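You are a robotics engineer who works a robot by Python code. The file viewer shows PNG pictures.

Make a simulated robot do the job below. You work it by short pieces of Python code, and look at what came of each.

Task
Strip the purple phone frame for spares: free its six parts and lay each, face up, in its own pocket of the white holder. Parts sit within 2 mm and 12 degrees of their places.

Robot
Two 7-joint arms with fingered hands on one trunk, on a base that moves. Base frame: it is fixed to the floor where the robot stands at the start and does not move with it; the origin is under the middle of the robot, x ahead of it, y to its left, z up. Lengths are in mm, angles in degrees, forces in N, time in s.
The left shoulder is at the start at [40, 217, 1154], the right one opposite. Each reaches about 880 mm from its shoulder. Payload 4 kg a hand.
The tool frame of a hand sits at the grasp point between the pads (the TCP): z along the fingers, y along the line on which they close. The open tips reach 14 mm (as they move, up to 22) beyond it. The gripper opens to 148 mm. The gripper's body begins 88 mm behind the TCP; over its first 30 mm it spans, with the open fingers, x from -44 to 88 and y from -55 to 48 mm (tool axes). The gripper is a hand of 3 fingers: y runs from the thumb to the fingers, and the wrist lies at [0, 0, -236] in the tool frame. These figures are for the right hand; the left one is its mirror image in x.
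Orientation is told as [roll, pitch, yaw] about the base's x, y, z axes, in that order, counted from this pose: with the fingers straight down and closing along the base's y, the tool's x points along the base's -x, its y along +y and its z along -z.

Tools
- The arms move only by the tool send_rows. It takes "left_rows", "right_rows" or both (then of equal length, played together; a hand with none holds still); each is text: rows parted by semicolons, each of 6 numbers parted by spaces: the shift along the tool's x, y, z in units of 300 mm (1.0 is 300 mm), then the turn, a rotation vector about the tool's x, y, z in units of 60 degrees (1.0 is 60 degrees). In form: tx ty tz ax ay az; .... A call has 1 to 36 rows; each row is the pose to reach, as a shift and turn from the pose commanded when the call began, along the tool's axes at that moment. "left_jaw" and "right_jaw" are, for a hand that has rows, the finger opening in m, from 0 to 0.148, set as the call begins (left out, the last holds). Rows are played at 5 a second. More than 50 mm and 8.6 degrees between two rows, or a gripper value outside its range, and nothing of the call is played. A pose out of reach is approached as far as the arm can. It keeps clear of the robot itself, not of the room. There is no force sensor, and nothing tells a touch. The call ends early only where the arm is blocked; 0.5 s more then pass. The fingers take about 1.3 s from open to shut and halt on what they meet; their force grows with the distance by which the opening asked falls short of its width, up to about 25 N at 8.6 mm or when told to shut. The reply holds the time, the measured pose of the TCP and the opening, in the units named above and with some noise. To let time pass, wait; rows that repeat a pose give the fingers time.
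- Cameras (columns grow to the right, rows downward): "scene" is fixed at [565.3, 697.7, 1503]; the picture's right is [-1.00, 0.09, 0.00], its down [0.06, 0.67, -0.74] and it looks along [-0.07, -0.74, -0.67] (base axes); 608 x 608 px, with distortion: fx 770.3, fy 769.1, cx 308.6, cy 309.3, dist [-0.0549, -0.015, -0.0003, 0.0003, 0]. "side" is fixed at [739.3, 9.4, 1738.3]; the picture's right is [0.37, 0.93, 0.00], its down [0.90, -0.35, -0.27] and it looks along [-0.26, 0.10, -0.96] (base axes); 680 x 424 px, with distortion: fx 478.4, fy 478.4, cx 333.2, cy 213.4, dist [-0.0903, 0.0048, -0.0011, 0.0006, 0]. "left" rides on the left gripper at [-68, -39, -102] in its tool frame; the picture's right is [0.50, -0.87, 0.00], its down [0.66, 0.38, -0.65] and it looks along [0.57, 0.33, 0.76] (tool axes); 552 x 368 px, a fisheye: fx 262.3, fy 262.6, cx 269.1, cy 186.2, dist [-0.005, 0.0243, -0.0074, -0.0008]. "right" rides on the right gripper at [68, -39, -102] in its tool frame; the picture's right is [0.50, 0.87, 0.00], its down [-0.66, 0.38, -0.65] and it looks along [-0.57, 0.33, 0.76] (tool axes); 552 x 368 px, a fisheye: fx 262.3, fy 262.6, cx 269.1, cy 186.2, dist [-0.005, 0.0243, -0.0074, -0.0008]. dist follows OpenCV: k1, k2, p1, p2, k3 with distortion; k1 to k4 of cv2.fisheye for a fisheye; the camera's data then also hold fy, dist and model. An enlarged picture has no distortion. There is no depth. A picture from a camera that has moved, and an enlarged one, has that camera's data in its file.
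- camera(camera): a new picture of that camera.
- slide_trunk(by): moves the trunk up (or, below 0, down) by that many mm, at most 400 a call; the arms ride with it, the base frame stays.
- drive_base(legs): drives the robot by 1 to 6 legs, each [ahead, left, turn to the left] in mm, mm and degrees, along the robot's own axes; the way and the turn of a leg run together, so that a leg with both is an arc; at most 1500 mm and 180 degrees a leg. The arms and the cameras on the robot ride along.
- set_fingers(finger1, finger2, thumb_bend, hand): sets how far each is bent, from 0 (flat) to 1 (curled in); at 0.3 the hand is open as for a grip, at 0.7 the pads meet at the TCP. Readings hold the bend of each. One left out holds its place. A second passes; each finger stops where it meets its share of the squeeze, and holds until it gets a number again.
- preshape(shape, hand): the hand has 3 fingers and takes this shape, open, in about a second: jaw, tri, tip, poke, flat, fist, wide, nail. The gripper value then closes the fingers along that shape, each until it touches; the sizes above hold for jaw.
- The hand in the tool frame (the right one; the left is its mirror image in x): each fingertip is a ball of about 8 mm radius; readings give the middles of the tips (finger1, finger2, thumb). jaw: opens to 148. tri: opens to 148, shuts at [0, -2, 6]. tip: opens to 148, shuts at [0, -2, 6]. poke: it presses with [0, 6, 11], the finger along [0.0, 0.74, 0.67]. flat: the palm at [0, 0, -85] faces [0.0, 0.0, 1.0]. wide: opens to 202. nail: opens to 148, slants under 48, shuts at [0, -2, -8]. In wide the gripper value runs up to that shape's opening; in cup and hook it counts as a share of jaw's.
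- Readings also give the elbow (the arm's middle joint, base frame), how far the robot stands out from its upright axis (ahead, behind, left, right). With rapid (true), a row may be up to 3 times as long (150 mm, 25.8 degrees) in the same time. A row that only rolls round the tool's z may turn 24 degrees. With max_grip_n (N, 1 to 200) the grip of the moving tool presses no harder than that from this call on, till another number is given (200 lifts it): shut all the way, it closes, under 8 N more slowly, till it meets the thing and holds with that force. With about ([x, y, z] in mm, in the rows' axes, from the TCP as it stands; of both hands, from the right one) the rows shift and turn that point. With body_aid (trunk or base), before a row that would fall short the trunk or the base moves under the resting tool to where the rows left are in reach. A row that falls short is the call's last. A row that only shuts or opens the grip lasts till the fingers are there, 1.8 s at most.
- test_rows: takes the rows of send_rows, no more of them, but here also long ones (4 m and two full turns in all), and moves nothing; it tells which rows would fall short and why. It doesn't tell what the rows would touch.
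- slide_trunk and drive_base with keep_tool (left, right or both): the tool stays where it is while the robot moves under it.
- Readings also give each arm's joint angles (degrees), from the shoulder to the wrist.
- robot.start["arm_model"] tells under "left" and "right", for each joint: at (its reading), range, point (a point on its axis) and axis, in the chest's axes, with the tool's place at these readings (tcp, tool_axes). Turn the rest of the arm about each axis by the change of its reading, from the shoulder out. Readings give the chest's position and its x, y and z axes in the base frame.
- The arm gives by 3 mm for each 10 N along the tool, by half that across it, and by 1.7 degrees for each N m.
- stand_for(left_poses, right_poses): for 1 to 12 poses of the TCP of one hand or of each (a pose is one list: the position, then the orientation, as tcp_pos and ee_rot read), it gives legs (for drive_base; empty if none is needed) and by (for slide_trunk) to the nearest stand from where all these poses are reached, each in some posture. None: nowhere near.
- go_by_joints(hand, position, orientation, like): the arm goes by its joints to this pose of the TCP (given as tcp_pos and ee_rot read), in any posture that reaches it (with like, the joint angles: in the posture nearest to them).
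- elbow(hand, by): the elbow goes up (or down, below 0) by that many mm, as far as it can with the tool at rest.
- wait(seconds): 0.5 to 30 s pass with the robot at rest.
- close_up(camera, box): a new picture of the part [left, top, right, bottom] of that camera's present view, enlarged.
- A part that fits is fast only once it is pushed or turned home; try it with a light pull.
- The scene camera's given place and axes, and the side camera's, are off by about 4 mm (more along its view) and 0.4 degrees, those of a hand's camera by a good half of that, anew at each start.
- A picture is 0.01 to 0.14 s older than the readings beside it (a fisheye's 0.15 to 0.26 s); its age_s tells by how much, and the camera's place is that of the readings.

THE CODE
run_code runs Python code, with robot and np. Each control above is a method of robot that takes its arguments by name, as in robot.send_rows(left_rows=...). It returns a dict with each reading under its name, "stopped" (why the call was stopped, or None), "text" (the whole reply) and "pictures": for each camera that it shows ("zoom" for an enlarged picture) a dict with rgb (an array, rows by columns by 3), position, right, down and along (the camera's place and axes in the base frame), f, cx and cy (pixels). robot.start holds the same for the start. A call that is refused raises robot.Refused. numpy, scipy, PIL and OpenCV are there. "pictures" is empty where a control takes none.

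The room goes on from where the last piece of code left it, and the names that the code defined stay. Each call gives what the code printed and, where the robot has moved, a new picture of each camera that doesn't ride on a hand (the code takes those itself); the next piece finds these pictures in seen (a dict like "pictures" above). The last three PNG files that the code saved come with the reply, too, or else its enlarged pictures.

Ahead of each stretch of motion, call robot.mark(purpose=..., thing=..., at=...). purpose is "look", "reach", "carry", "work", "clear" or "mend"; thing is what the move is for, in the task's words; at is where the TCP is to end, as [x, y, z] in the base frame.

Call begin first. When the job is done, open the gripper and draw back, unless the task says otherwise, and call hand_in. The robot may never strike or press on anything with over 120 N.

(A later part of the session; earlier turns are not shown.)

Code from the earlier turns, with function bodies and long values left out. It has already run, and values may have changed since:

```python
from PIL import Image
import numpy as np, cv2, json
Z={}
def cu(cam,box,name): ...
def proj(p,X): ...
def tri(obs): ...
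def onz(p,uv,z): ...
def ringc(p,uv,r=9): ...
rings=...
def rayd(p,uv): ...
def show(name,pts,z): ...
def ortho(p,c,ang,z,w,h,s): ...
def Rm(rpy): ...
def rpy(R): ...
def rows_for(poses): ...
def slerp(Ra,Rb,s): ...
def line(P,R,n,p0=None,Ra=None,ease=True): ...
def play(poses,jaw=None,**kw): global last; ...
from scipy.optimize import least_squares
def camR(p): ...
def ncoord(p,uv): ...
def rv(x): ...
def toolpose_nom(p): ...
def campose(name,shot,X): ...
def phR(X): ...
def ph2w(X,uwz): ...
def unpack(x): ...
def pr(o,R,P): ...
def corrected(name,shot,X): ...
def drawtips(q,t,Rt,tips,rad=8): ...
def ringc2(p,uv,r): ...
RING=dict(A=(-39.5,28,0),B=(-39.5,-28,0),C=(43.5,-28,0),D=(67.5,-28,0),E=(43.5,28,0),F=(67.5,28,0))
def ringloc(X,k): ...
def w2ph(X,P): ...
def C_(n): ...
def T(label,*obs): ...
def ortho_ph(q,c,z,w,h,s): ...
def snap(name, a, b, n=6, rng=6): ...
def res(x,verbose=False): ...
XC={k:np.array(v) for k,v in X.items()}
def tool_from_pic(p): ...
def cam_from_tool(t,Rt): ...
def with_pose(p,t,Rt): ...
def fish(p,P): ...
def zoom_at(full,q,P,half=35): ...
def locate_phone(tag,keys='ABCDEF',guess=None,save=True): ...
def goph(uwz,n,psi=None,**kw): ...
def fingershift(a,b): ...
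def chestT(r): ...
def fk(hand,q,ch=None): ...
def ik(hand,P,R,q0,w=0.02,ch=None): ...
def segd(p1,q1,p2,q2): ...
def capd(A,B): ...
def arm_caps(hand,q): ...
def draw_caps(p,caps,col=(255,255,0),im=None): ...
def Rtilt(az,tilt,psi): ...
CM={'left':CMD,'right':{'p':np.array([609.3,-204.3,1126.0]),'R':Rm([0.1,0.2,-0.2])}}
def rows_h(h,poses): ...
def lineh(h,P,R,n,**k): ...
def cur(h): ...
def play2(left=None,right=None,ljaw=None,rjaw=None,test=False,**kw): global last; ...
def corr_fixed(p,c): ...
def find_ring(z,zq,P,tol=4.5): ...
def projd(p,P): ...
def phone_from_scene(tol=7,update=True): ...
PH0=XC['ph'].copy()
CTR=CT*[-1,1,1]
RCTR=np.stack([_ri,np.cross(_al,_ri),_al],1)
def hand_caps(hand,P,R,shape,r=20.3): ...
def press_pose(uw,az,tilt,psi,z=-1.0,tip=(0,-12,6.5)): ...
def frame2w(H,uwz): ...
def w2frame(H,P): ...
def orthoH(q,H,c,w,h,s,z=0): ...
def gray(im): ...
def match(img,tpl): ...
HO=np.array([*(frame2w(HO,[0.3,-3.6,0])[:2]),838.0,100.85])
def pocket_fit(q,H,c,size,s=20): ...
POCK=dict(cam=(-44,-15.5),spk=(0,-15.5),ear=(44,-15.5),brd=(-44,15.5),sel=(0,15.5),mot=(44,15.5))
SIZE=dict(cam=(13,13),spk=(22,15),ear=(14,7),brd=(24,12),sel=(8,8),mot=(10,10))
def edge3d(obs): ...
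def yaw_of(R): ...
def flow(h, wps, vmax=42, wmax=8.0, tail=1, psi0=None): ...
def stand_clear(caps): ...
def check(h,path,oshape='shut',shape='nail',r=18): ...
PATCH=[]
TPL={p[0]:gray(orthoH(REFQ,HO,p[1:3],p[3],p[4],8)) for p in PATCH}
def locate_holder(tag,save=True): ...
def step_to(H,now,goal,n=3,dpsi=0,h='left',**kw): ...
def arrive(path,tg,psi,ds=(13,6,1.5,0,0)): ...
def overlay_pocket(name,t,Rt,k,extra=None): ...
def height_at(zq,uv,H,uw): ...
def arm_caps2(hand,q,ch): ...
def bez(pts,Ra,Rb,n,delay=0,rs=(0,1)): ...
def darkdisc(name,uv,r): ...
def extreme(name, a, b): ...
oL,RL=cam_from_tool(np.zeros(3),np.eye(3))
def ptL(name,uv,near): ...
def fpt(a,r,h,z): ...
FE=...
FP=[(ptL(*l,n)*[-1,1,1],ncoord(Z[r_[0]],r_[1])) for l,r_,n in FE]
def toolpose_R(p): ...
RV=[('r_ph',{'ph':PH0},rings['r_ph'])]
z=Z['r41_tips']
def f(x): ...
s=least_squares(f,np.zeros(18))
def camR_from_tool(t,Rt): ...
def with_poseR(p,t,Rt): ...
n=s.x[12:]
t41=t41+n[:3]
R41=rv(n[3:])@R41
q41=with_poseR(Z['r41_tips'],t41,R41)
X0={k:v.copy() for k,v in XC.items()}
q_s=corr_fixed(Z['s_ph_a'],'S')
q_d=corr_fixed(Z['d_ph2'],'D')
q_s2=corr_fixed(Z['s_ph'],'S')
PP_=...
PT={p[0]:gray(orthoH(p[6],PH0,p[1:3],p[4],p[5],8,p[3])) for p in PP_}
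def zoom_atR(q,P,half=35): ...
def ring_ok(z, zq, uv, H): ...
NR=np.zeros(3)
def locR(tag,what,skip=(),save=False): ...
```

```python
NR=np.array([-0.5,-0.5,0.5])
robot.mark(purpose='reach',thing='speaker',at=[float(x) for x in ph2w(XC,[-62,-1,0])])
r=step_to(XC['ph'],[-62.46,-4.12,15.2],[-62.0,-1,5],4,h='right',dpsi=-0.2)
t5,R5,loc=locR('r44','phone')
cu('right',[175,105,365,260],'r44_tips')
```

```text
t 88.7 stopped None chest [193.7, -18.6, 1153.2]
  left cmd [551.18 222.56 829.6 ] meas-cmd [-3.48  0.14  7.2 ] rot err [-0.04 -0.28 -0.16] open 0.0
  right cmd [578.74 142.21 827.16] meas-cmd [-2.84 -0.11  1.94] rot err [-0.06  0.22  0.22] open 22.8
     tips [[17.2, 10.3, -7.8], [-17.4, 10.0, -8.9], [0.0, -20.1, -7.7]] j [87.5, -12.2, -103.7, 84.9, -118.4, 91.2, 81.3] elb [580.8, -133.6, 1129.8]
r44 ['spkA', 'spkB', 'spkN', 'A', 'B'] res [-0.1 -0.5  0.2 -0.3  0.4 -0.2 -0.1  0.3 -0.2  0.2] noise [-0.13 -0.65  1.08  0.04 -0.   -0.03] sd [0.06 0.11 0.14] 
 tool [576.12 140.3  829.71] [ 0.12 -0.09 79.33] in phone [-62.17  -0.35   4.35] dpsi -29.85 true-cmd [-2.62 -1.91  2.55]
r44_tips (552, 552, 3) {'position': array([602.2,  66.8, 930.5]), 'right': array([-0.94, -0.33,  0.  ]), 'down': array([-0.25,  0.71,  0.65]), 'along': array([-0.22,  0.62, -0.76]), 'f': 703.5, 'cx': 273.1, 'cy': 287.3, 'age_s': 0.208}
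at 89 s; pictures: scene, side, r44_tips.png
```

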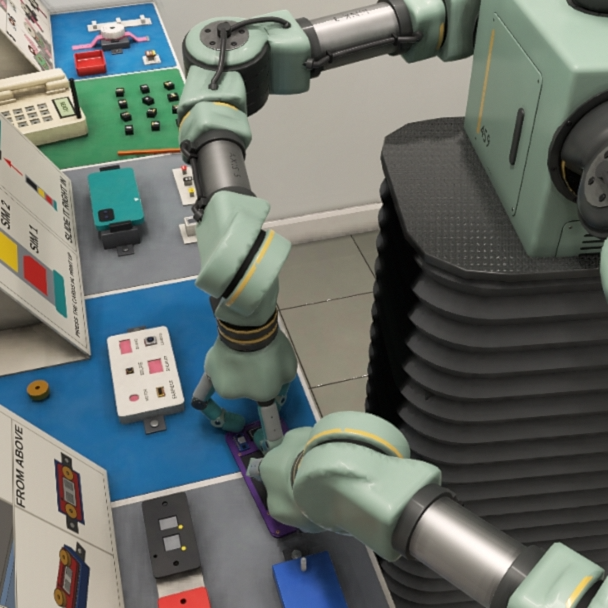

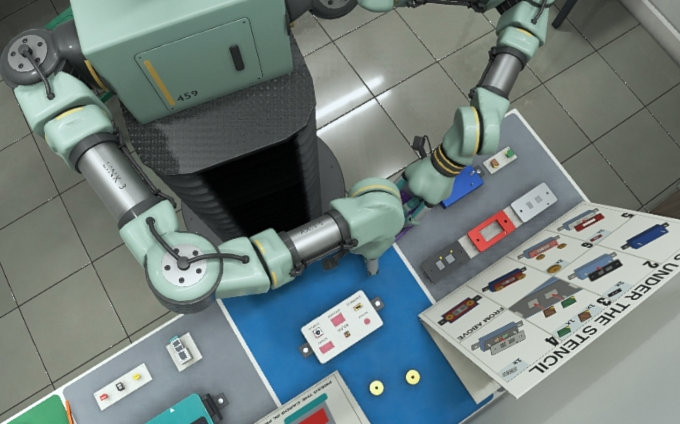

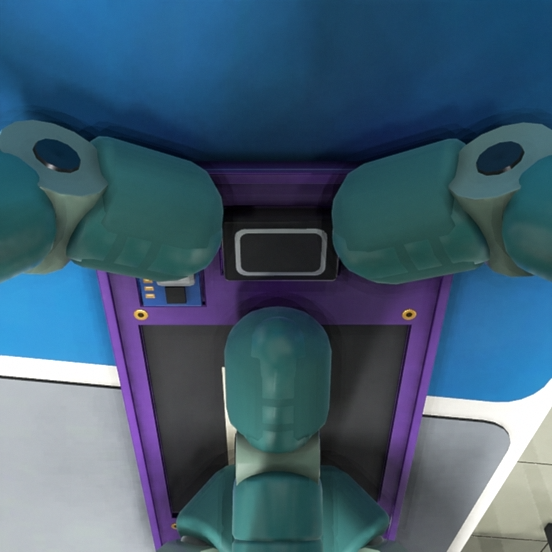

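```python
r=step_to(XC['ph'],[-62.17,-0.35,4.2],[-62.0,-0.9,-0.5],3,h='right')
t5,R5,loc=locR('r45','phone')
assert abs(loc[0]+62)<1 and abs(loc[1]+1)<1
dz=float(np.clip(-0.8-loc[2],-1.5,0))
r=play2(right=[(CM['right']['p']+[0,0,dz],CM['right']['R'])]*3,rjaw=0,max_grip_n=8)
t5,R5,loc=locR('r46','phone');GR=(loc,rpy(R5)[2]-XC['ph'][3])
cu('right',[215,125,325,225],'r46_tips')
cu('scene',[215,390,305,480],'s46')
```

```text
t 89.5 stopped None chest [193.7, -18.7, 1153.2]
  left cmd [551.18 222.56 829.6 ] meas-cmd [-3.48 -0.06  7.3 ] rot err [-0.04 -0.28 -0.16] open 0.0
  right cmd [578.17 142.19 822.46] meas-cmd [-2.07 -1.59  3.74] rot err [-0.08  0.12  0.22] open 22.8
     tips [[17.2, 10.3, -7.8], [-17.4, 10.0, -8.9], [0.0, -20.1, -7.7]] j [87.1, -12.3, -104.0, 84.8, -118.7, 90.9, 81.5] elb [578.6, -131.9, 1128.0]
r45 ['spkA', 'spkB', 'spkN', 'A', 'B'] res [-0.2 -0.7  0.2 -0.4 -0.  -0.5  0.1  0.7 -0.1  0.1] noise [-0.95 -0.95  1.7   0.09 -0.04  0.08] sd [0.06 0.11 0.14] 
 tool [575.61 140.42 826.74] [ 0.13 -0.13 79.37] in phone [-61.89  -0.79   1.39] dpsi -29.81 true-cmd [-2.55 -1.76  4.29]
t 90.4 stopped None chest [193.7, -18.8, 1153.2]
  left cmd [551.18 222.56 829.6 ] meas-cmd [-3.48 -0.06  7.4 ] rot err [-0.04 -0.28 -0.16] open 0.0
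  right cmd [578.17 142.19 820.96] meas-cmd [-1.57 -0.69  3.74] rot err [-0.08  0.12  0.22] open 16.4
     tips [[15.2, 8.6, -7.6], [-15.0, 8.4, -7.8], [0.3, -17.8, -8.0]] j [87.0, -12.3, -104.1, 84.8, -118.8, 90.9, 81.5] elb [578.6, -131.9, 1128.0]
r46 ['A', 'B'] res [ 0.   0.1 -0.  -0. ] noise [-1.14  0.29  1.26  0.01 -0.01  0.01] sd [0.07 0.12 0.14] 
 tool [575.25 140.28 824.84] [ 0.11 -0.09 79.42] in phone [-61.91  -1.17  -0.52] dpsi -29.76 true-cmd [-2.91 -1.91  3.88]
r46_tips (552, 552, 3) {'position': array([602.4,  65.8, 925.4]), 'right': array([-0.94, -0.33,  0.  ]), 'down': array([-0.25,  0.71,  0.66]), 'along': array([-0.22,  0.62, -0.76]), 'f': 1271.1, 'cx': 271.2, 'cy': 333.1, 'age_s': 0.211}
s46 (608, 608, 3) {'position': array([ 565.3,  697.7, 1503. ]), 'right': array([-1.  ,  0.09,  0.  ]), 'down': array([ 0.06,  0.67, -0.74]), 'along': array([-0.07, -0.74, -0.67]), 'f': 5158.4, 'cx': 630.5, 'cy': -541.7, 'age_s': 0.087}
at 90 s; pictures: scene, side, r46_tips.png, s46.png
```

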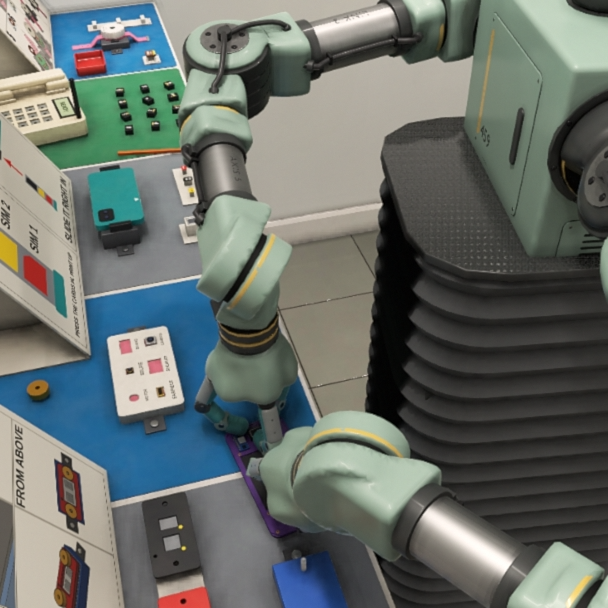

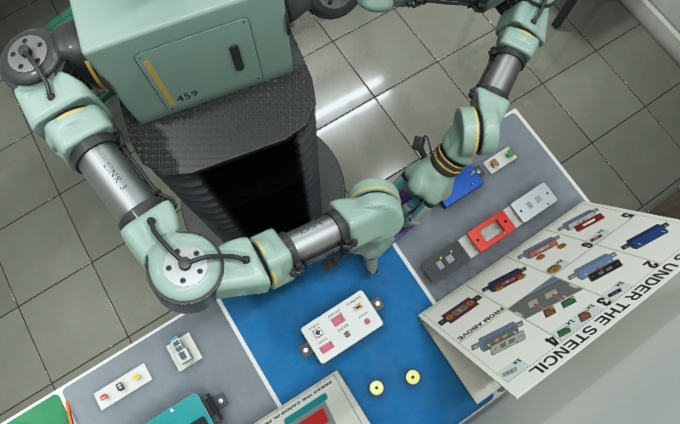

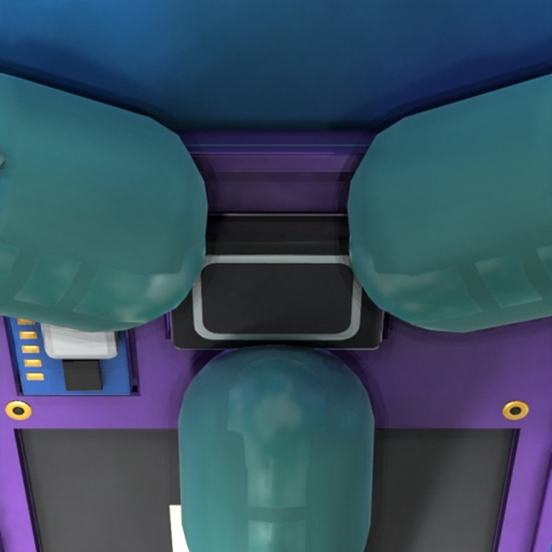

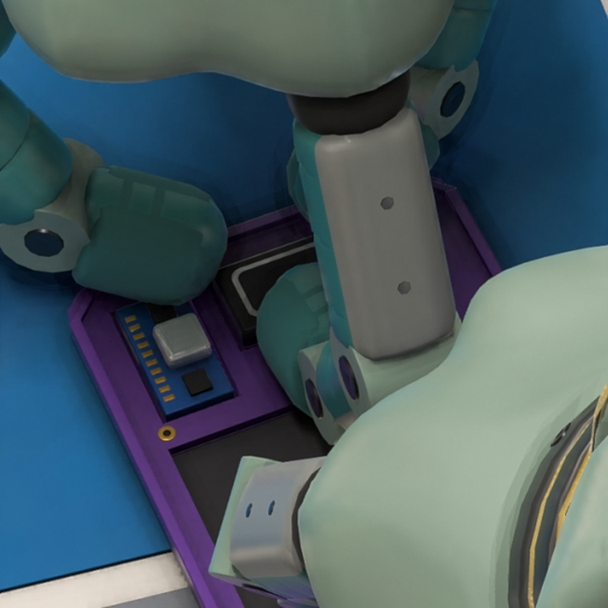

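```python
Pr,Rr=cur('right')
robot.mark(purpose='work',thing='speaker (pull it free)',at=[float(x) for x in Pr+[0,0,14]])
r=play2(right=[(Pr+[0,0,d],Rr) for d in (0,0,1.5,3,4.5,6,8,11,14,14)])
t5,R5,loc=locR('r47','phone',skip=('spk',))
cu('right',[215,125,325,225],'r47_tips')
cu('scene',[215,390,305,480],'s47')
```

```text
t 92.6 stopped None chest [193.6, -18.6, 1153.2]
  left cmd [551.18 222.56 829.6 ] meas-cmd [-3.48  0.04  7.1 ] rot err [-0.04 -0.28 -0.16] open 0.0
  right cmd [578.17 142.19 834.96] meas-cmd [-2.47 -0.59  2.04] rot err [0.14 0.18 0.12] open 16.4
     tips [[15.2, 8.6, -7.6], [-15.0, 8.4, -7.8], [0.3, -17.8, -8.0]] j [88.3, -12.2, -103.2, 85.4, -118.0, 91.7, 81.3] elb [578.0, -134.7, 1139.2]
r47 ['A', 'B'] res [ 0.1  0.1 -0.1 -0.2] noise [-1.12 -0.7  -0.44  0.01 -0.03  0.04] sd [0.08 0.12 0.15] 
 tool [574.98 140.84 835.49] [ 0.17 -0.09 79.4 ] in phone [-61.29  -1.24  10.14] dpsi -29.78 true-cmd [-3.18 -1.35  0.54]
r47_tips (552, 552, 3) {'position': array([602.2,  67.3, 937.7]), 'right': array([-0.94, -0.33,  0.  ]), 'down': array([-0.25,  0.71,  0.66]), 'along': array([-0.22,  0.62, -0.75]), 'f': 1271.1, 'cx': 271.2, 'cy': 333.1, 'age_s': 0.198}
s47 (608, 608, 3) {'position': array([ 565.3,  697.7, 1503. ]), 'right': array([-1.  ,  0.09,  0.  ]), 'down': array([ 0.06,  0.67, -0.74]), 'along': array([-0.07, -0.74, -0.67]), 'f': 5158.4, 'cx': 630.5, 'cy': -541.7, 'age_s': 0.107}
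at 93 s; pictures: scene, side, r47_tips.png, s47.png
```

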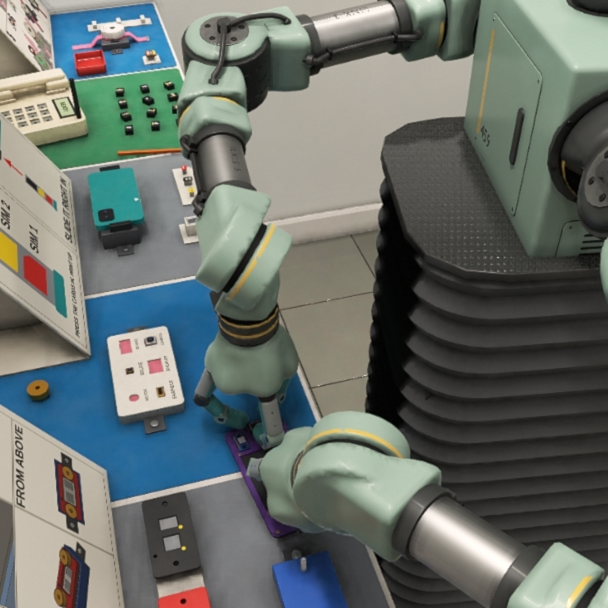

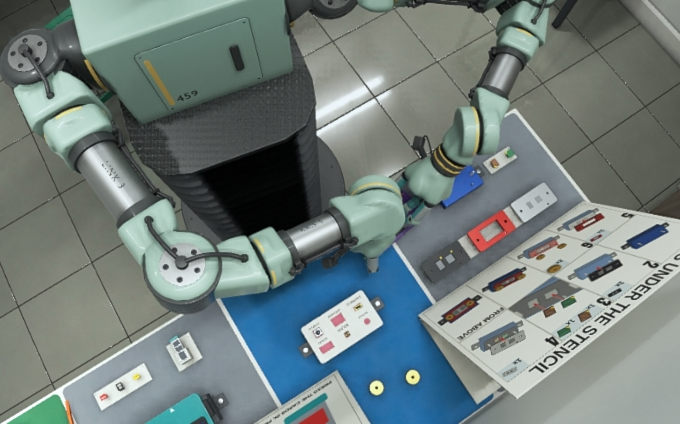

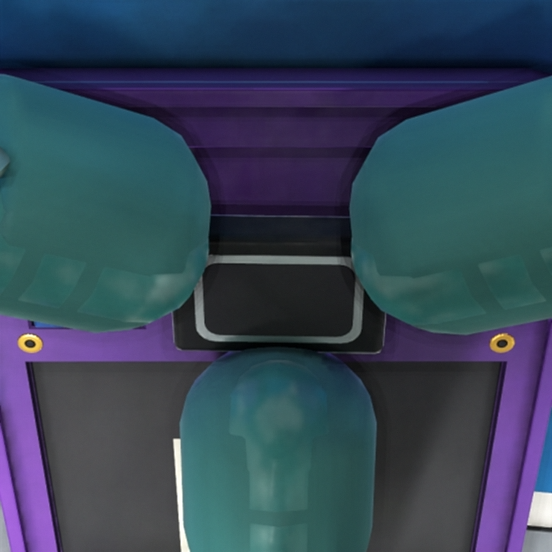

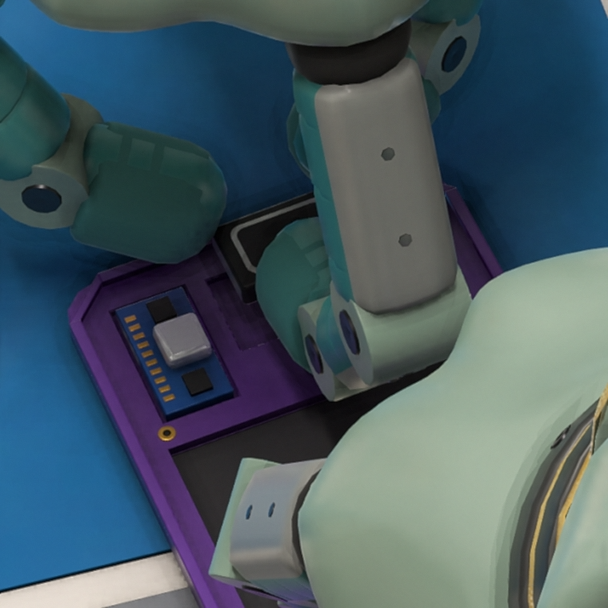

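```python
goal=np.array([0.03,-12.0]);psi=HO[3]-29.76+90-0.2
OFFRH=np.array([-2.5,-1.8,3.2])
tg=frame2w(HO,[*goal,5])-OFFRH
path=arrive(flow('right',[(CM['right']['p']+[10,-14,24],86),([640,88,874],120),(tg+[0,0,14],psi)],tail=0),tg,psi)
check('right',path,r=17);play2(right=path,test=True)
print(np.array([p for p,_ in path]).round().tolist())
robot.mark(purpose='carry',thing='speaker',at=[float(x) for x in frame2w(HO,[*goal,0])])
```

```text
17 rows; other hand [24, 39, 53, 67, 80, 95, 110, 126, 141, 157, 168, 171, 173, 172, 172, 172, 172] 
 stands [119, 120, 116, 110, 105, 101, 96, 82, 70, 59, 52, 48, 46, 44, 43, 42, 42] ik 0 q [  93.   -1. -111.   74. -105.   84.  -22.]
every row is in reach
right fingertips at the last pose, as now bent (base frame): [[708.0, 29.0, 850.0], [680.0, 38.0, 850.0], [702.0, 57.0, 850.0]]
[[581.0, 137.0, 847.0], [589.0, 128.0, 859.0], [600.0, 117.0, 866.0], [612.0, 108.0, 870.0], [624.0, 100.0, 873.0], [636.0, 91.0, 874.0], [647.0, 82.0, 874.0], [658.0, 74.0, 872.0], [669.0, 65.0, 869.0], [680.0, 56.0, 864.0], [689.0, 48.0, 859.0], [695.0, 44.0, 856.0], [698.0, 41.0, 853.0], [698.0, 41.0, 846.0], [698.0, 41.0, 841.0], [698.0, 41.0, 840.0], [698.0, 41.0, 840.0]]
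at 93 s; pictures: scene, side
```

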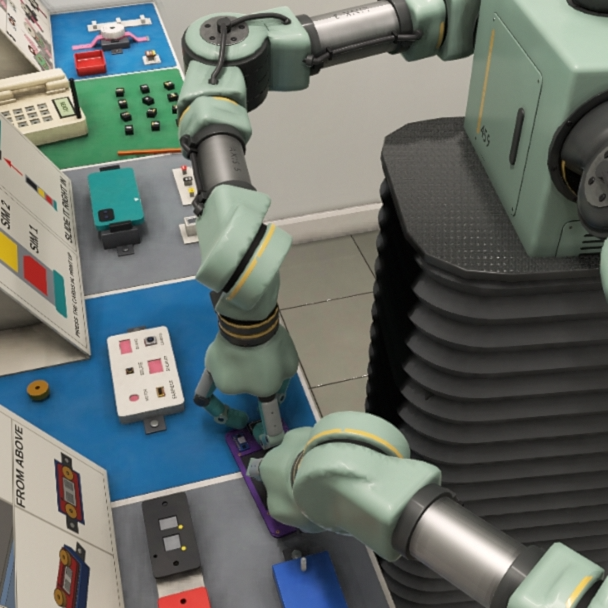

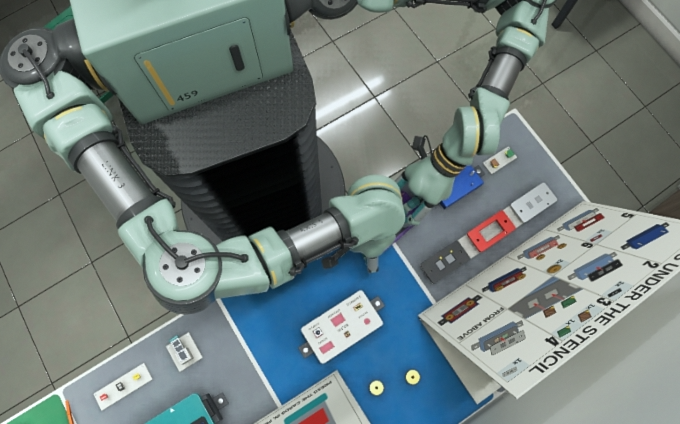

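```python
def overlay_R(name,t,Rt,k):
    z=Z[name];zq=with_poseR(z,t,Rt);im=z['rgb'].copy();u,w=POCK[k];a,b=np.array(SIZE[k])/2+1.3
    if k=='mot': th_=np.linspace(0,2*np.pi,50);pts=np.stack([u+a*np.cos(th_),w+a*np.sin(th_),0*th_],1)
    else: pts=np.array([[u-a,w-b,0],[u+a,w-b,0],[u+a,w+b,0],[u-a,w+b,0]])
    cv2.polylines(im,[np.round(proj(zq,frame2w(HO,pts))*16).astype(np.int32)],True,(0,255,0),1,cv2.LINE_AA,4)
    Image.fromarray(im).save(name+'.png')
r=play2(right=path)
t5,R5,loc=locR('r48','holder',save=True)
cu('right',[215,125,325,225],'r48_tips');overlay_R('r48_tips',t5,R5,'spk')
```

```text
t 96.1 stopped None chest [194.3, -20.6, 1153.6]
  left cmd [551.18 222.56 829.6 ] meas-cmd [-3.48 -0.06  7.1 ] rot err [-0.04 -0.28 -0.16] open 0.0
  right cmd [698.08  41.05 839.8 ] meas-cmd [-1.18 -0.85  2.2 ] rot err [-0.12  0.25 -0.19] open 16.5
     tips [[15.2, 8.6, -7.6], [-15.0, 8.4, -7.8], [0.3, -17.8, -8.0]] j [94.1, -0.5, -111.4, 76.4, -104.5, 83.3, -20.3] elb [595.1, -209.1, 1168.3]
r48 ['camR', 'earL', 'selR'] res [-0.1 -0.1  0.2  0.3 -0.1 -0.2] noise [-0.97 -0.06 -0.49  0.04  0.02  0.06] sd [0.08 0.04 0.11] 
 tool [695.89  39.28 843.  ] [  0.06  -0.14 161.01] in holder [ -0.01 -11.69   5.  ] dpsi 60.06 true-cmd [-2.19 -1.78  3.2 ]
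r48_tips (552, 552, 3) {'position': array([774.1,  54.1, 945.3]), 'right': array([ 0.19, -0.98,  0.  ]), 'down': array([-0.74, -0.14,  0.66]), 'along': array([-0.64, -0.12, -0.76]), 'f': 1271.1, 'cx': 271.2, 'cy': 333.1, 'age_s': 0.22}
at 96 s; pictures: scene, side, r48.png, r48_tips.png
```

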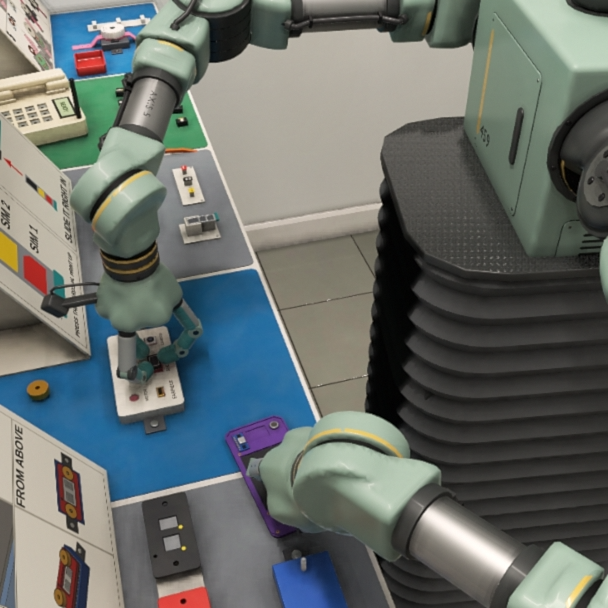

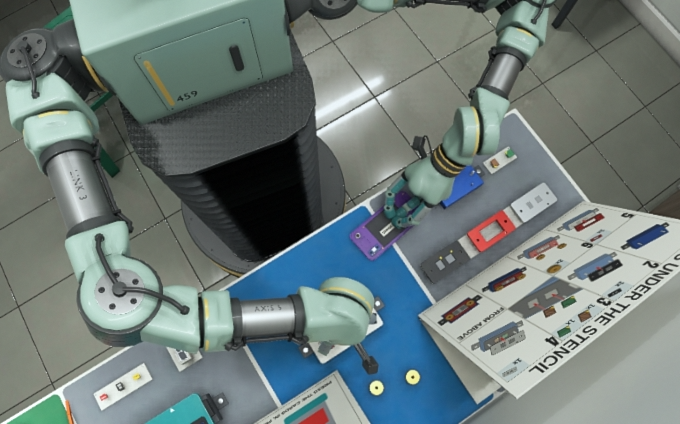

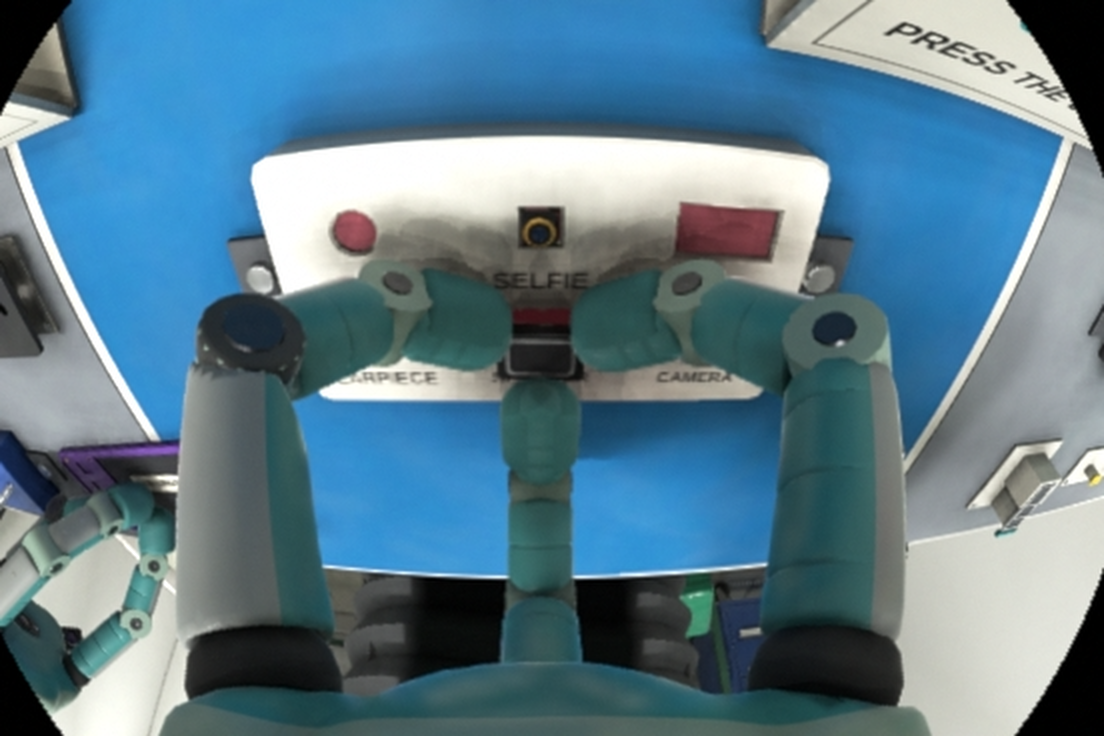

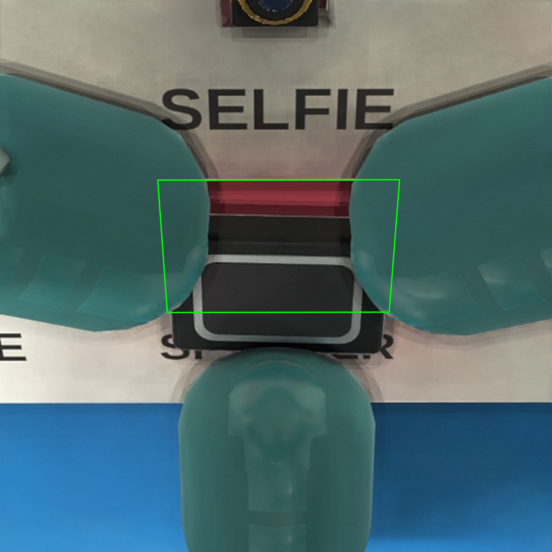

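```python
r=step_to(HO,[-0.01,-11.69,4.9],[0.0,-11.85,-1.6],5,h='right')
t5,R5,loc=locR('r49','holder')
cu('right',[215,125,325,225],'r49_tips');overlay_R('r49_tips',t5,R5,'spk')
```

```text
t 97.2 stopped None chest [194.2, -20.7, 1153.6]
  left cmd [551.18 222.56 829.6 ] meas-cmd [-3.48  0.04  7.1 ] rot err [-0.04 -0.28 -0.16] open 0.0
  right cmd [697.92  41.03 833.3 ] meas-cmd [-1.82 -1.33  3.2 ] rot err [-0.12  0.25 -0.19] open 16.4
     tips [[15.2, 8.6, -7.6], [-15.0, 8.4, -7.8], [0.3, -17.8, -8.0]] j [93.5, -0.6, -111.6, 76.3, -104.8, 82.8, -20.0] elb [594.4, -206.4, 1165.9]
r49 ['camL', 'camR', 'earL', 'earR'] res [-0.1 -0.2  0.1  0.1  0.1  0.2 -0.1 -0.1] noise [-0.58 -1.13  0.83  0.03  0.01  0.02] sd [0.06 0.06 0.07] 
 tool [695.35  39.65 837.22] [  0.01  -0.16 160.96] in holder [  0.46 -12.16  -0.78] dpsi 60.01 true-cmd [-2.58 -1.38  3.92]
r49_tips (552, 552, 3) {'position': array([773.2,  55.4, 938.2]), 'right': array([ 0.19, -0.98, -0.  ]), 'down': array([-0.74, -0.14,  0.66]), 'along': array([-0.64, -0.12, -0.76]), 'f': 1271.1, 'cx': 271.2, 'cy': 333.1, 'age_s': 0.222}
at 97 s; pictures: scene, side, r49_tips.png
```

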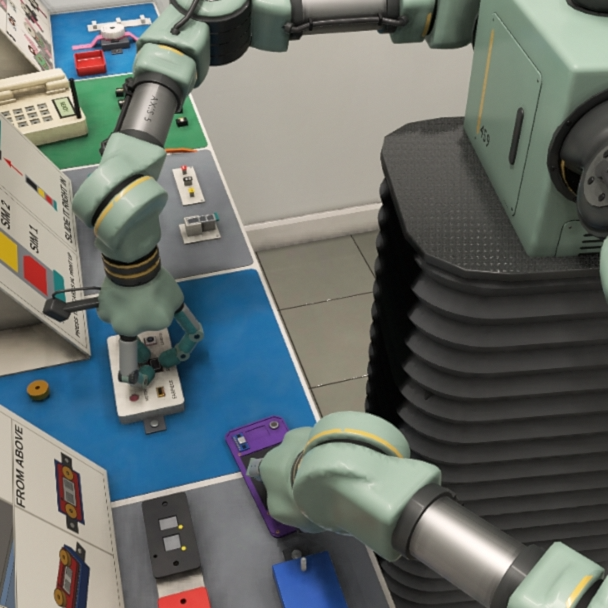

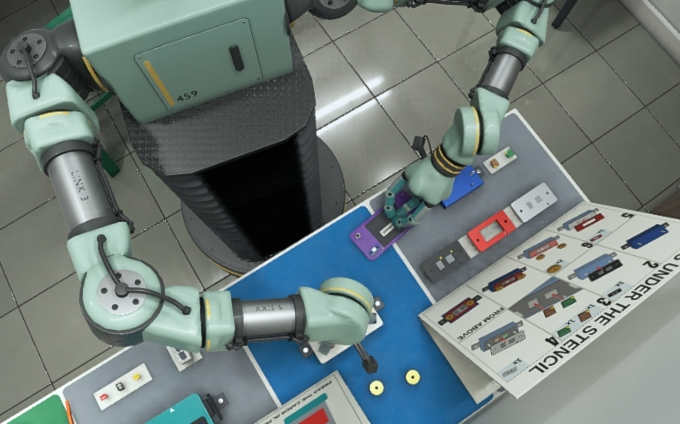

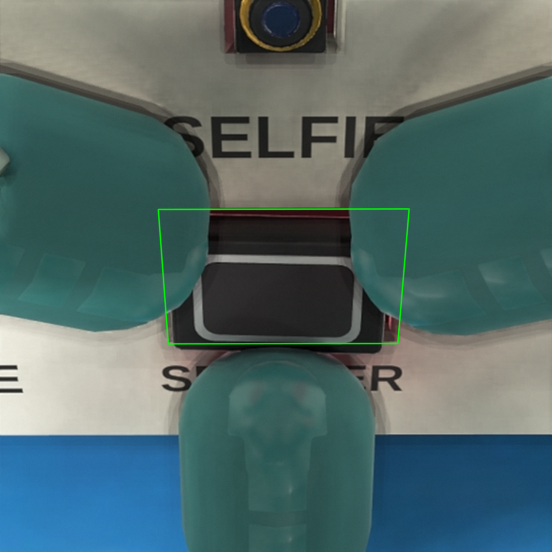

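```python
P0,Rr=cur('right')
robot.mark(purpose='clear',thing='speaker',at=[float(x) for x in P0+[0,0,11]])
r=play2(right=[(P0,Rr),(P0+[0,0,2],Rr),(P0+[0,0,11],Rr)],rjaw=24)
cu('right',[215,125,325,225],'r50_tips')
OFFRP=np.array([-2.7,-1.9,3.3]);psi=XC['ph'][3]+7
tg=ph2w(XC,[-60.5,-22,5])-OFFRP
path=arrive(flow('right',[(CM['right']['p']+[-14,8,16],156),([625,90,870],136),(tg+[0,0,14],psi)],tail=0),tg,psi)
check('right',path,r=14)
```

```text
t 99.1 stopped None chest [194.5, -20.5, 1153.6]
  left cmd [551.18 222.56 829.6 ] meas-cmd [-3.38 -0.06  6.6 ] rot err [-0.28 -0.13 -0.07] open 0.0
  right cmd [697.92  41.03 844.3 ] meas-cmd [-0.92 -0.83  2.2 ] rot err [-0.16  0.16  0.21] open 24.2
     tips [[16.7, 10.6, -8.0], [-17.7, 9.4, -8.0], [-0.1, -20.1, -7.7]] j [94.6, -0.5, -111.3, 76.8, -104.3, 83.5, -20.6] elb [596.3, -207.4, 1174.8]
r50_tips (552, 552, 3) {'position': array([774.7,  55.3, 948.7]), 'right': array([ 0.2 , -0.98,  0.  ]), 'down': array([-0.74, -0.15,  0.66]), 'along': array([-0.64, -0.13, -0.75]), 'f': 1271.1, 'cx': 271.2, 'cy': 333.1, 'age_s': 0.192}
12 rows; other hand [168, 157, 137, 112, 85, 56, 36, 27, 26, 25, 25, 25] 
 stands [51, 65, 87, 107, 116, 124, 129, 131, 128, 126, 125, 125] ik 0 q [  89.  -13. -107.   88. -116.   87.   49.]
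at 99 s; pictures: scene, side, r50_tips.png
```

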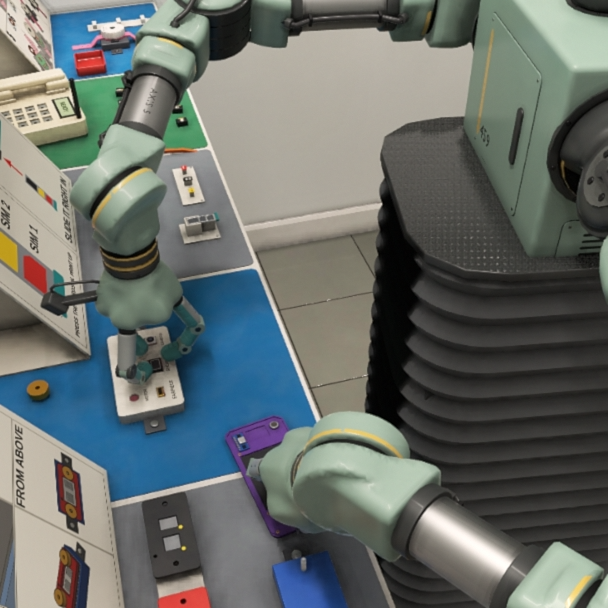

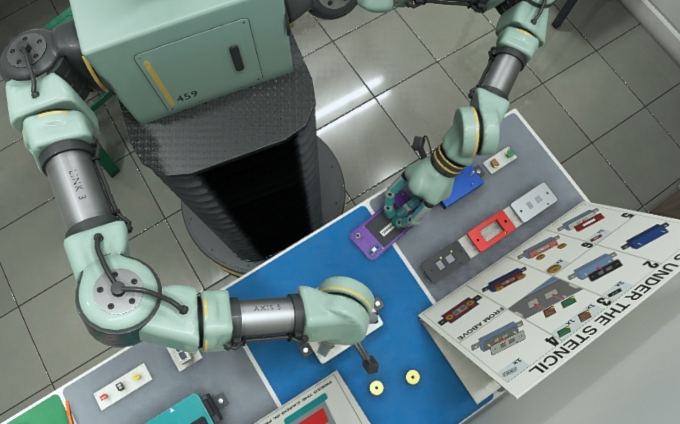

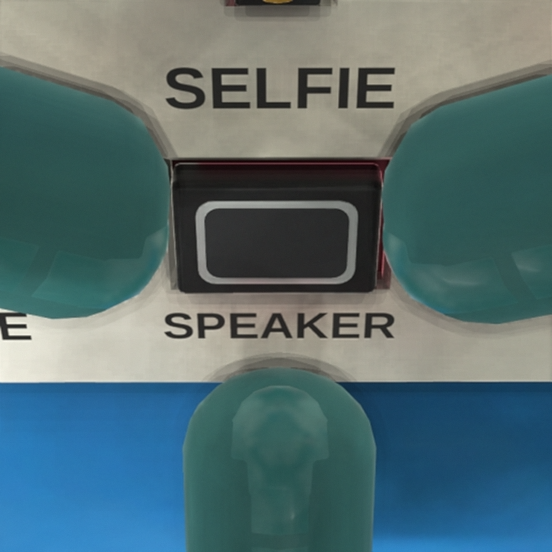

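```python
PP_=[p for p in PP_ if not p[0].startswith('spk')]
NR=np.array([-0.7,-0.5,0.5])
robot.mark(purpose='reach',thing='motor',at=[float(x) for x in ph2w(XC,[-60.5,-22,0])])
r=play2(right=path,rjaw=10)
t5,R5,loc=locR('r51','phone',save=True)
cu('right',[215,125,325,225],'r51_tips')
cu('scene',[105,320,195,410],'s51')
```

```text
t 102.1 stopped None chest [193.5, -19.4, 1155.6]
  left cmd [551.18 222.56 829.6 ] meas-cmd [-3.18 -0.16  5.8 ] rot err [-0.26 -0.23 -0.07] open 0.0
  right cmd [557.82 136.66 827.06] meas-cmd [-1.72  0.54  1.94] rot err [0.05 0.13 0.12] open 10.0
     tips [[11.5, 6.2, -7.4], [-10.9, 6.0, -7.7], [-0.7, -12.4, -7.4]] j [89.4, -12.1, -106.3, 90.1, -116.4, 87.6, 50.5] elb [579.1, -135.3, 1144.2]
r51 ['pads'] res [0. 0.] noise [-1.21 -0.28  0.74  0.   -0.    0.  ] sd [0.24 0.62 1.01] 
 tool [555.07 135.11 828.89] [  0.01  -0.12 116.45] in phone [-60.16 -21.93   3.54] dpsi 7.27 true-cmd [-2.75 -1.55  1.84]
r51_tips (552, 552, 3) {'position': array([621.6,  91.7, 930. ]), 'right': array([-0.55, -0.83, -0.  ]), 'down': array([-0.63,  0.42,  0.66]), 'along': array([-0.54,  0.36, -0.76]), 'f': 1271.1, 'cx': 271.2, 'cy': 333.1, 'age_s': 0.197}
s51 (608, 608, 3) {'position': array([ 565.3,  697.7, 1503. ]), 'right': array([-1.  ,  0.09,  0.  ]), 'down': array([ 0.06,  0.67, -0.74]), 'along': array([-0.07, -0.74, -0.67]), 'f': 5149.0, 'cx': 1368.1, 'cy': -70.9, 'age_s': 0.105}
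at 102 s; pictures: scene, side, r51.png, r51_tips.png, s51.png
```

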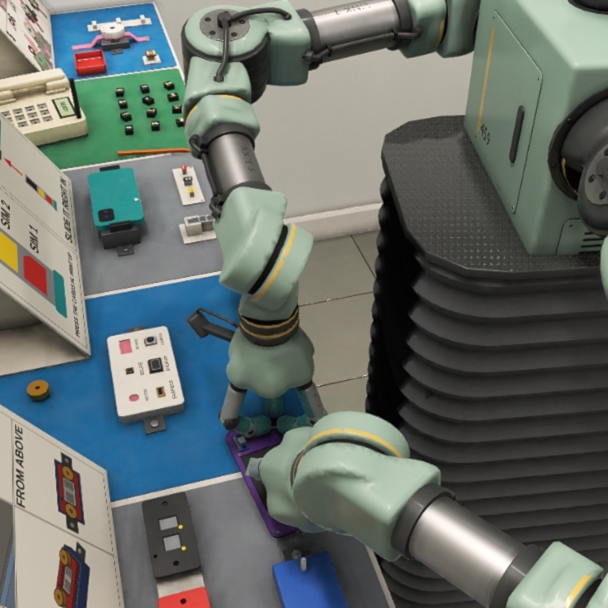

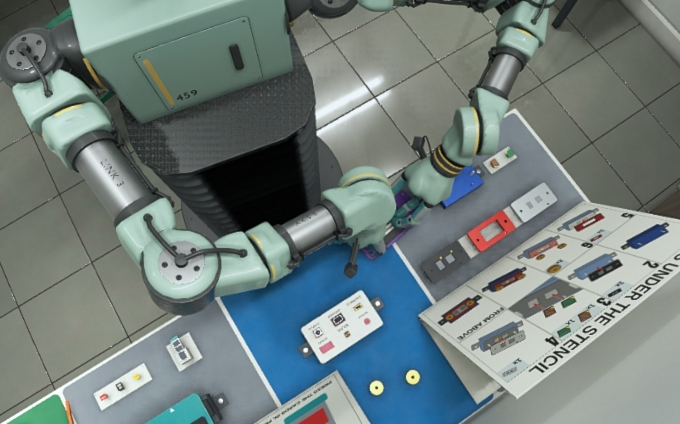

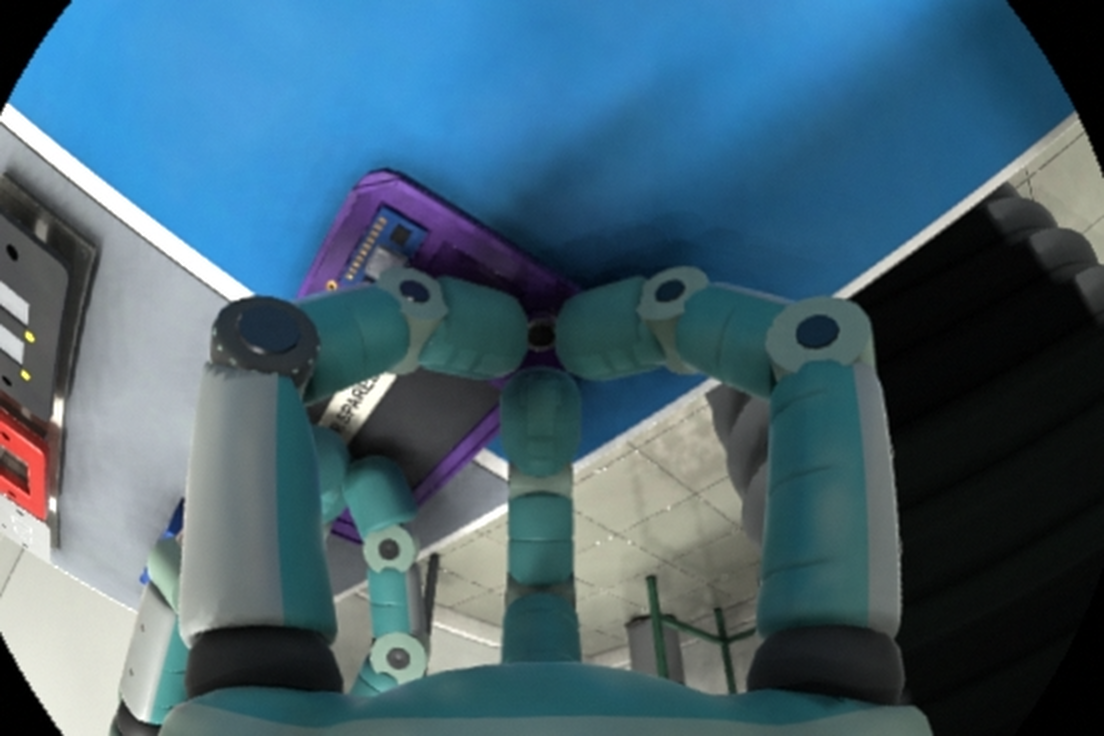

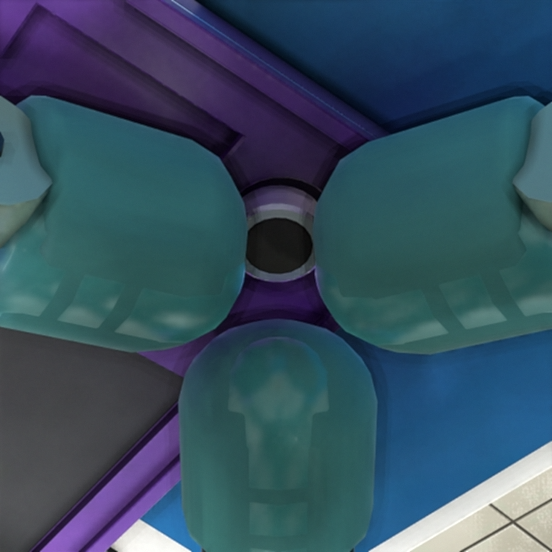

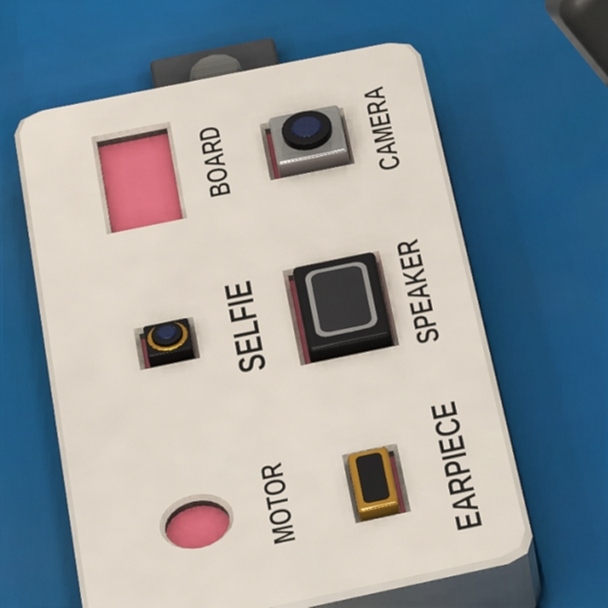

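```python
new=[('labA',-16,10,-1.7,7,9,q_s2),('labB',-10,10,-1.7,7,9,q_s2),('labC',-4,10,-1.7,7,9,q_s2),('labD',2,10,-1.7,7,9,q_s2),('motS',-60.5,-22,2.1,7.6,7.6,q_s)]
for p in new: PT[p[0]]=gray(orthoH(p[6],PH0,p[1:3],p[4],p[5],8,p[3]))
PP_+=new
t5,R5,loc=locR('r51','phone')
zq=with_poseR(Z['r51_tips'],t5,R5)
print('motor disc seen at',w2ph(XC,onz(zq,(279,245),XC['ph'][2]+2.1)))
Image.fromarray(orthoH(zq,XC['ph'],(-60.5,-22),24,24,20,2.1)).save('a.png')
```

```text
r51 ['pads', 'labC', 'labD'] res [ 0.6  0.  -0.7 -0.4  0.1  0.4] noise [-1.09 -0.5   1.28  0.03  0.01 -0.07] sd [0.15 0.28 0.38] 
 tool [555.19 134.89 829.43] [  0.01  -0.15 116.38] in phone [-60.41 -21.89   4.07] dpsi 7.2 true-cmd [-2.63 -1.78  2.37]
motor disc seen at [-59.6 -22.6   2.1]
at 102 s; pictures: a.png
```

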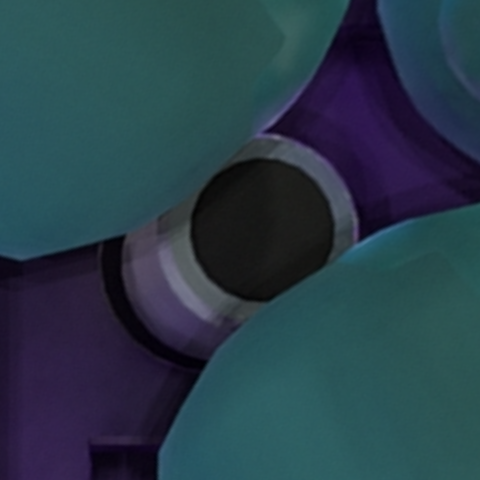

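```python
P,e=tri([(q41,(324,264)),(zq,(279,245))]);print('r41+r51',w2ph(XC,P),e)
z=Z['r41_tips'];Image.fromarray(cv2.resize(z['rgb'][225:295,290:360],(560,560),interpolation=cv2.INTER_CUBIC)).save('a.png')
cu('scene',[245,395,305,455],'s52')
pl=robot.camera(camera='left')['pictures']['left'];tl,Rl_=toolpose_nom(pl);u,v=fish(with_pose(pl,tl,Rl_),ph2w(XC,[-60.5,-22,3]))[0];print(u,v)
cu('left',[int(u-30),int(v-30),int(u+30),int(v+30)],'l52')
```

```text
r41+r51 [-60.76 -21.65   4.73] [0.4 0.4]
s52 (608, 608, 3) {'position': array([ 565.3,  697.7, 1503. ]), 'right': array([-1.  ,  0.09,  0.  ]), 'down': array([ 0.06,  0.67, -0.74]), 'along': array([-0.07, -0.74, -0.67]), 'f': 7748.2, 'cx': 642.7, 'cy': -863.9, 'age_s': 0.105}
180.80339857594038 145.4976638773635
l52 (552, 552, 3) {'position': array([457.1, 293.6, 890.8]), 'right': array([ 0.34,  0.81, -0.48]), 'down': array([0.58, 0.23, 0.79]), 'along': array([ 0.74, -0.55, -0.39]), 'f': 2029.7, 'cx': 1017.8, 'cy': 624.0, 'age_s': 0.222}
at 102 s; pictures: a.png, s52.png, l52.png
```

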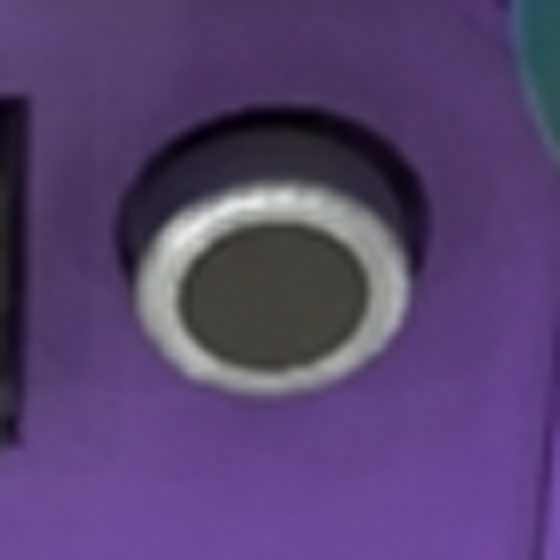

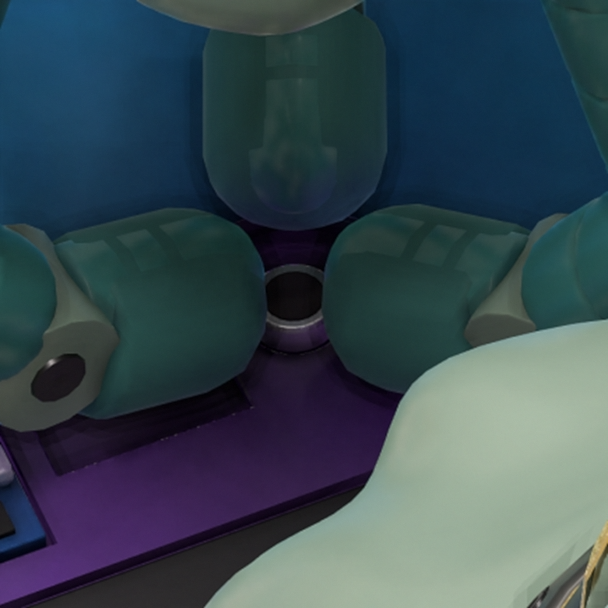

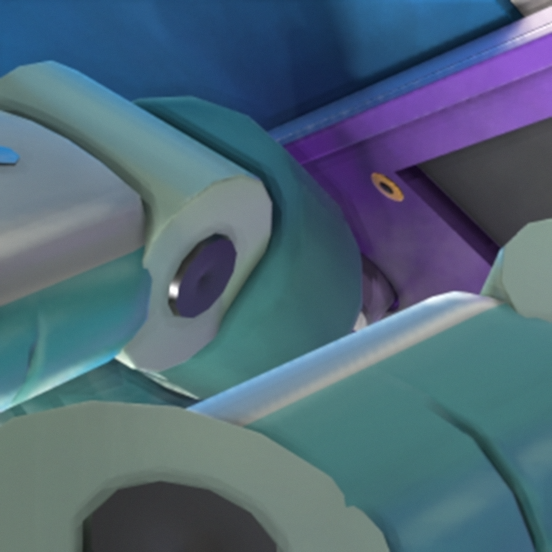

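```python
q52=corr_fixed(Z['s52'],'S')
P,e=tri([(q52,(294.5,296)),(zq,(279,245)),(q41,(324.3,262))]);print('now',w2ph(XC,P),e)
P,e=tri([(q52,(294.5,296)),(zq,(279,245))]);print('now',w2ph(XC,P),e)
print('scene now  at h 2.3',w2ph(XC,onz(q52,(294.5,296),825.36+2.3)))
print('scene start at h 2.3',w2frame(PH0,onz(q_s,(443,204),825.36+2.3)))
print('start r_ph',w2frame(PH0,tri([(q_s,(443,204)),(corr_fixed(Z['r_ph'],'R'),(120.5,209.5))])[0]))
Image.fromarray(np.hstack([orthoH(q_s,PH0,(-60.5,-22),24,24,20,2.3),orthoH(q52,XC['ph'],(-60.5,-22),24,24,20,2.3)])).save('a.png')
```

```text
now [-60.16 -22.05   3.37] [0.05 0.17 0.16]
now [-60.26 -22.12   3.2 ] [0.02 0.02]
scene now  at h 2.3 [-60.96 -22.4    2.3 ]
scene start at h 2.3 [-60.55 -21.99   2.3 ]
start r_ph [-60.8  -22.19   1.87]
at 102 s; pictures: a.png
```

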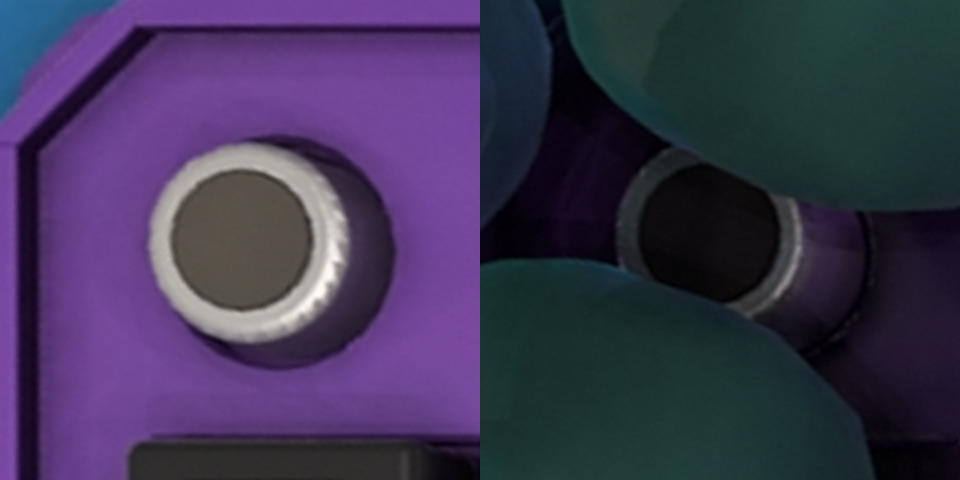

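```python
r=step_to(XC['ph'],[-60.41,-21.89,3.9],[-60.3,-22.05,-0.8],4,h='right')
t5,R5,loc=locR('r53','phone',skip=('mot',))
cu('right',[235,135,305,205],'r53_tips')
```

```text
t 103.5 stopped None chest [193.5, -19.4, 1155.6]
  left cmd [551.18 222.56 829.6 ] meas-cmd [-3.18 -0.06  5.8 ] rot err [-0.26 -0.23 -0.07] open 0.0
  right cmd [557.63 136.72 822.36] meas-cmd [-2.63 -0.62  0.84] rot err [0.05 0.13 0.12] open 10.0
     tips [[11.5, 6.2, -7.4], [-10.9, 6.0, -7.7], [-0.7, -12.4, -7.4]] j [88.9, -12.2, -106.7, 89.9, -116.7, 87.3, 50.8] elb [582.0, -134.3, 1140.9]
r53 ['pads', 'labC', 'labD'] res [ 0.2 -0.1 -0.2 -0.   0.   0.1] noise [-0.9  -0.53  1.18  0.02  0.   -0.02] sd [0.15 0.29 0.37] 
 tool [554.45 135.23 824.58] [  0.04  -0.25 116.42] in phone [-59.84 -22.48  -0.78] dpsi 7.24 true-cmd [-3.18 -1.49  2.22]
r53_tips (552, 552, 3) {'position': array([620.8,  91.9, 925.1]), 'right': array([-0.55, -0.83, -0.  ]), 'down': array([-0.63,  0.42,  0.66]), 'along': array([-0.55,  0.37, -0.75]), 'f': 2029.7, 'cx': 268.9, 'cy': 404.4, 'age_s': 0.215}
at 103 s; pictures: scene, side, r53_tips.png
```

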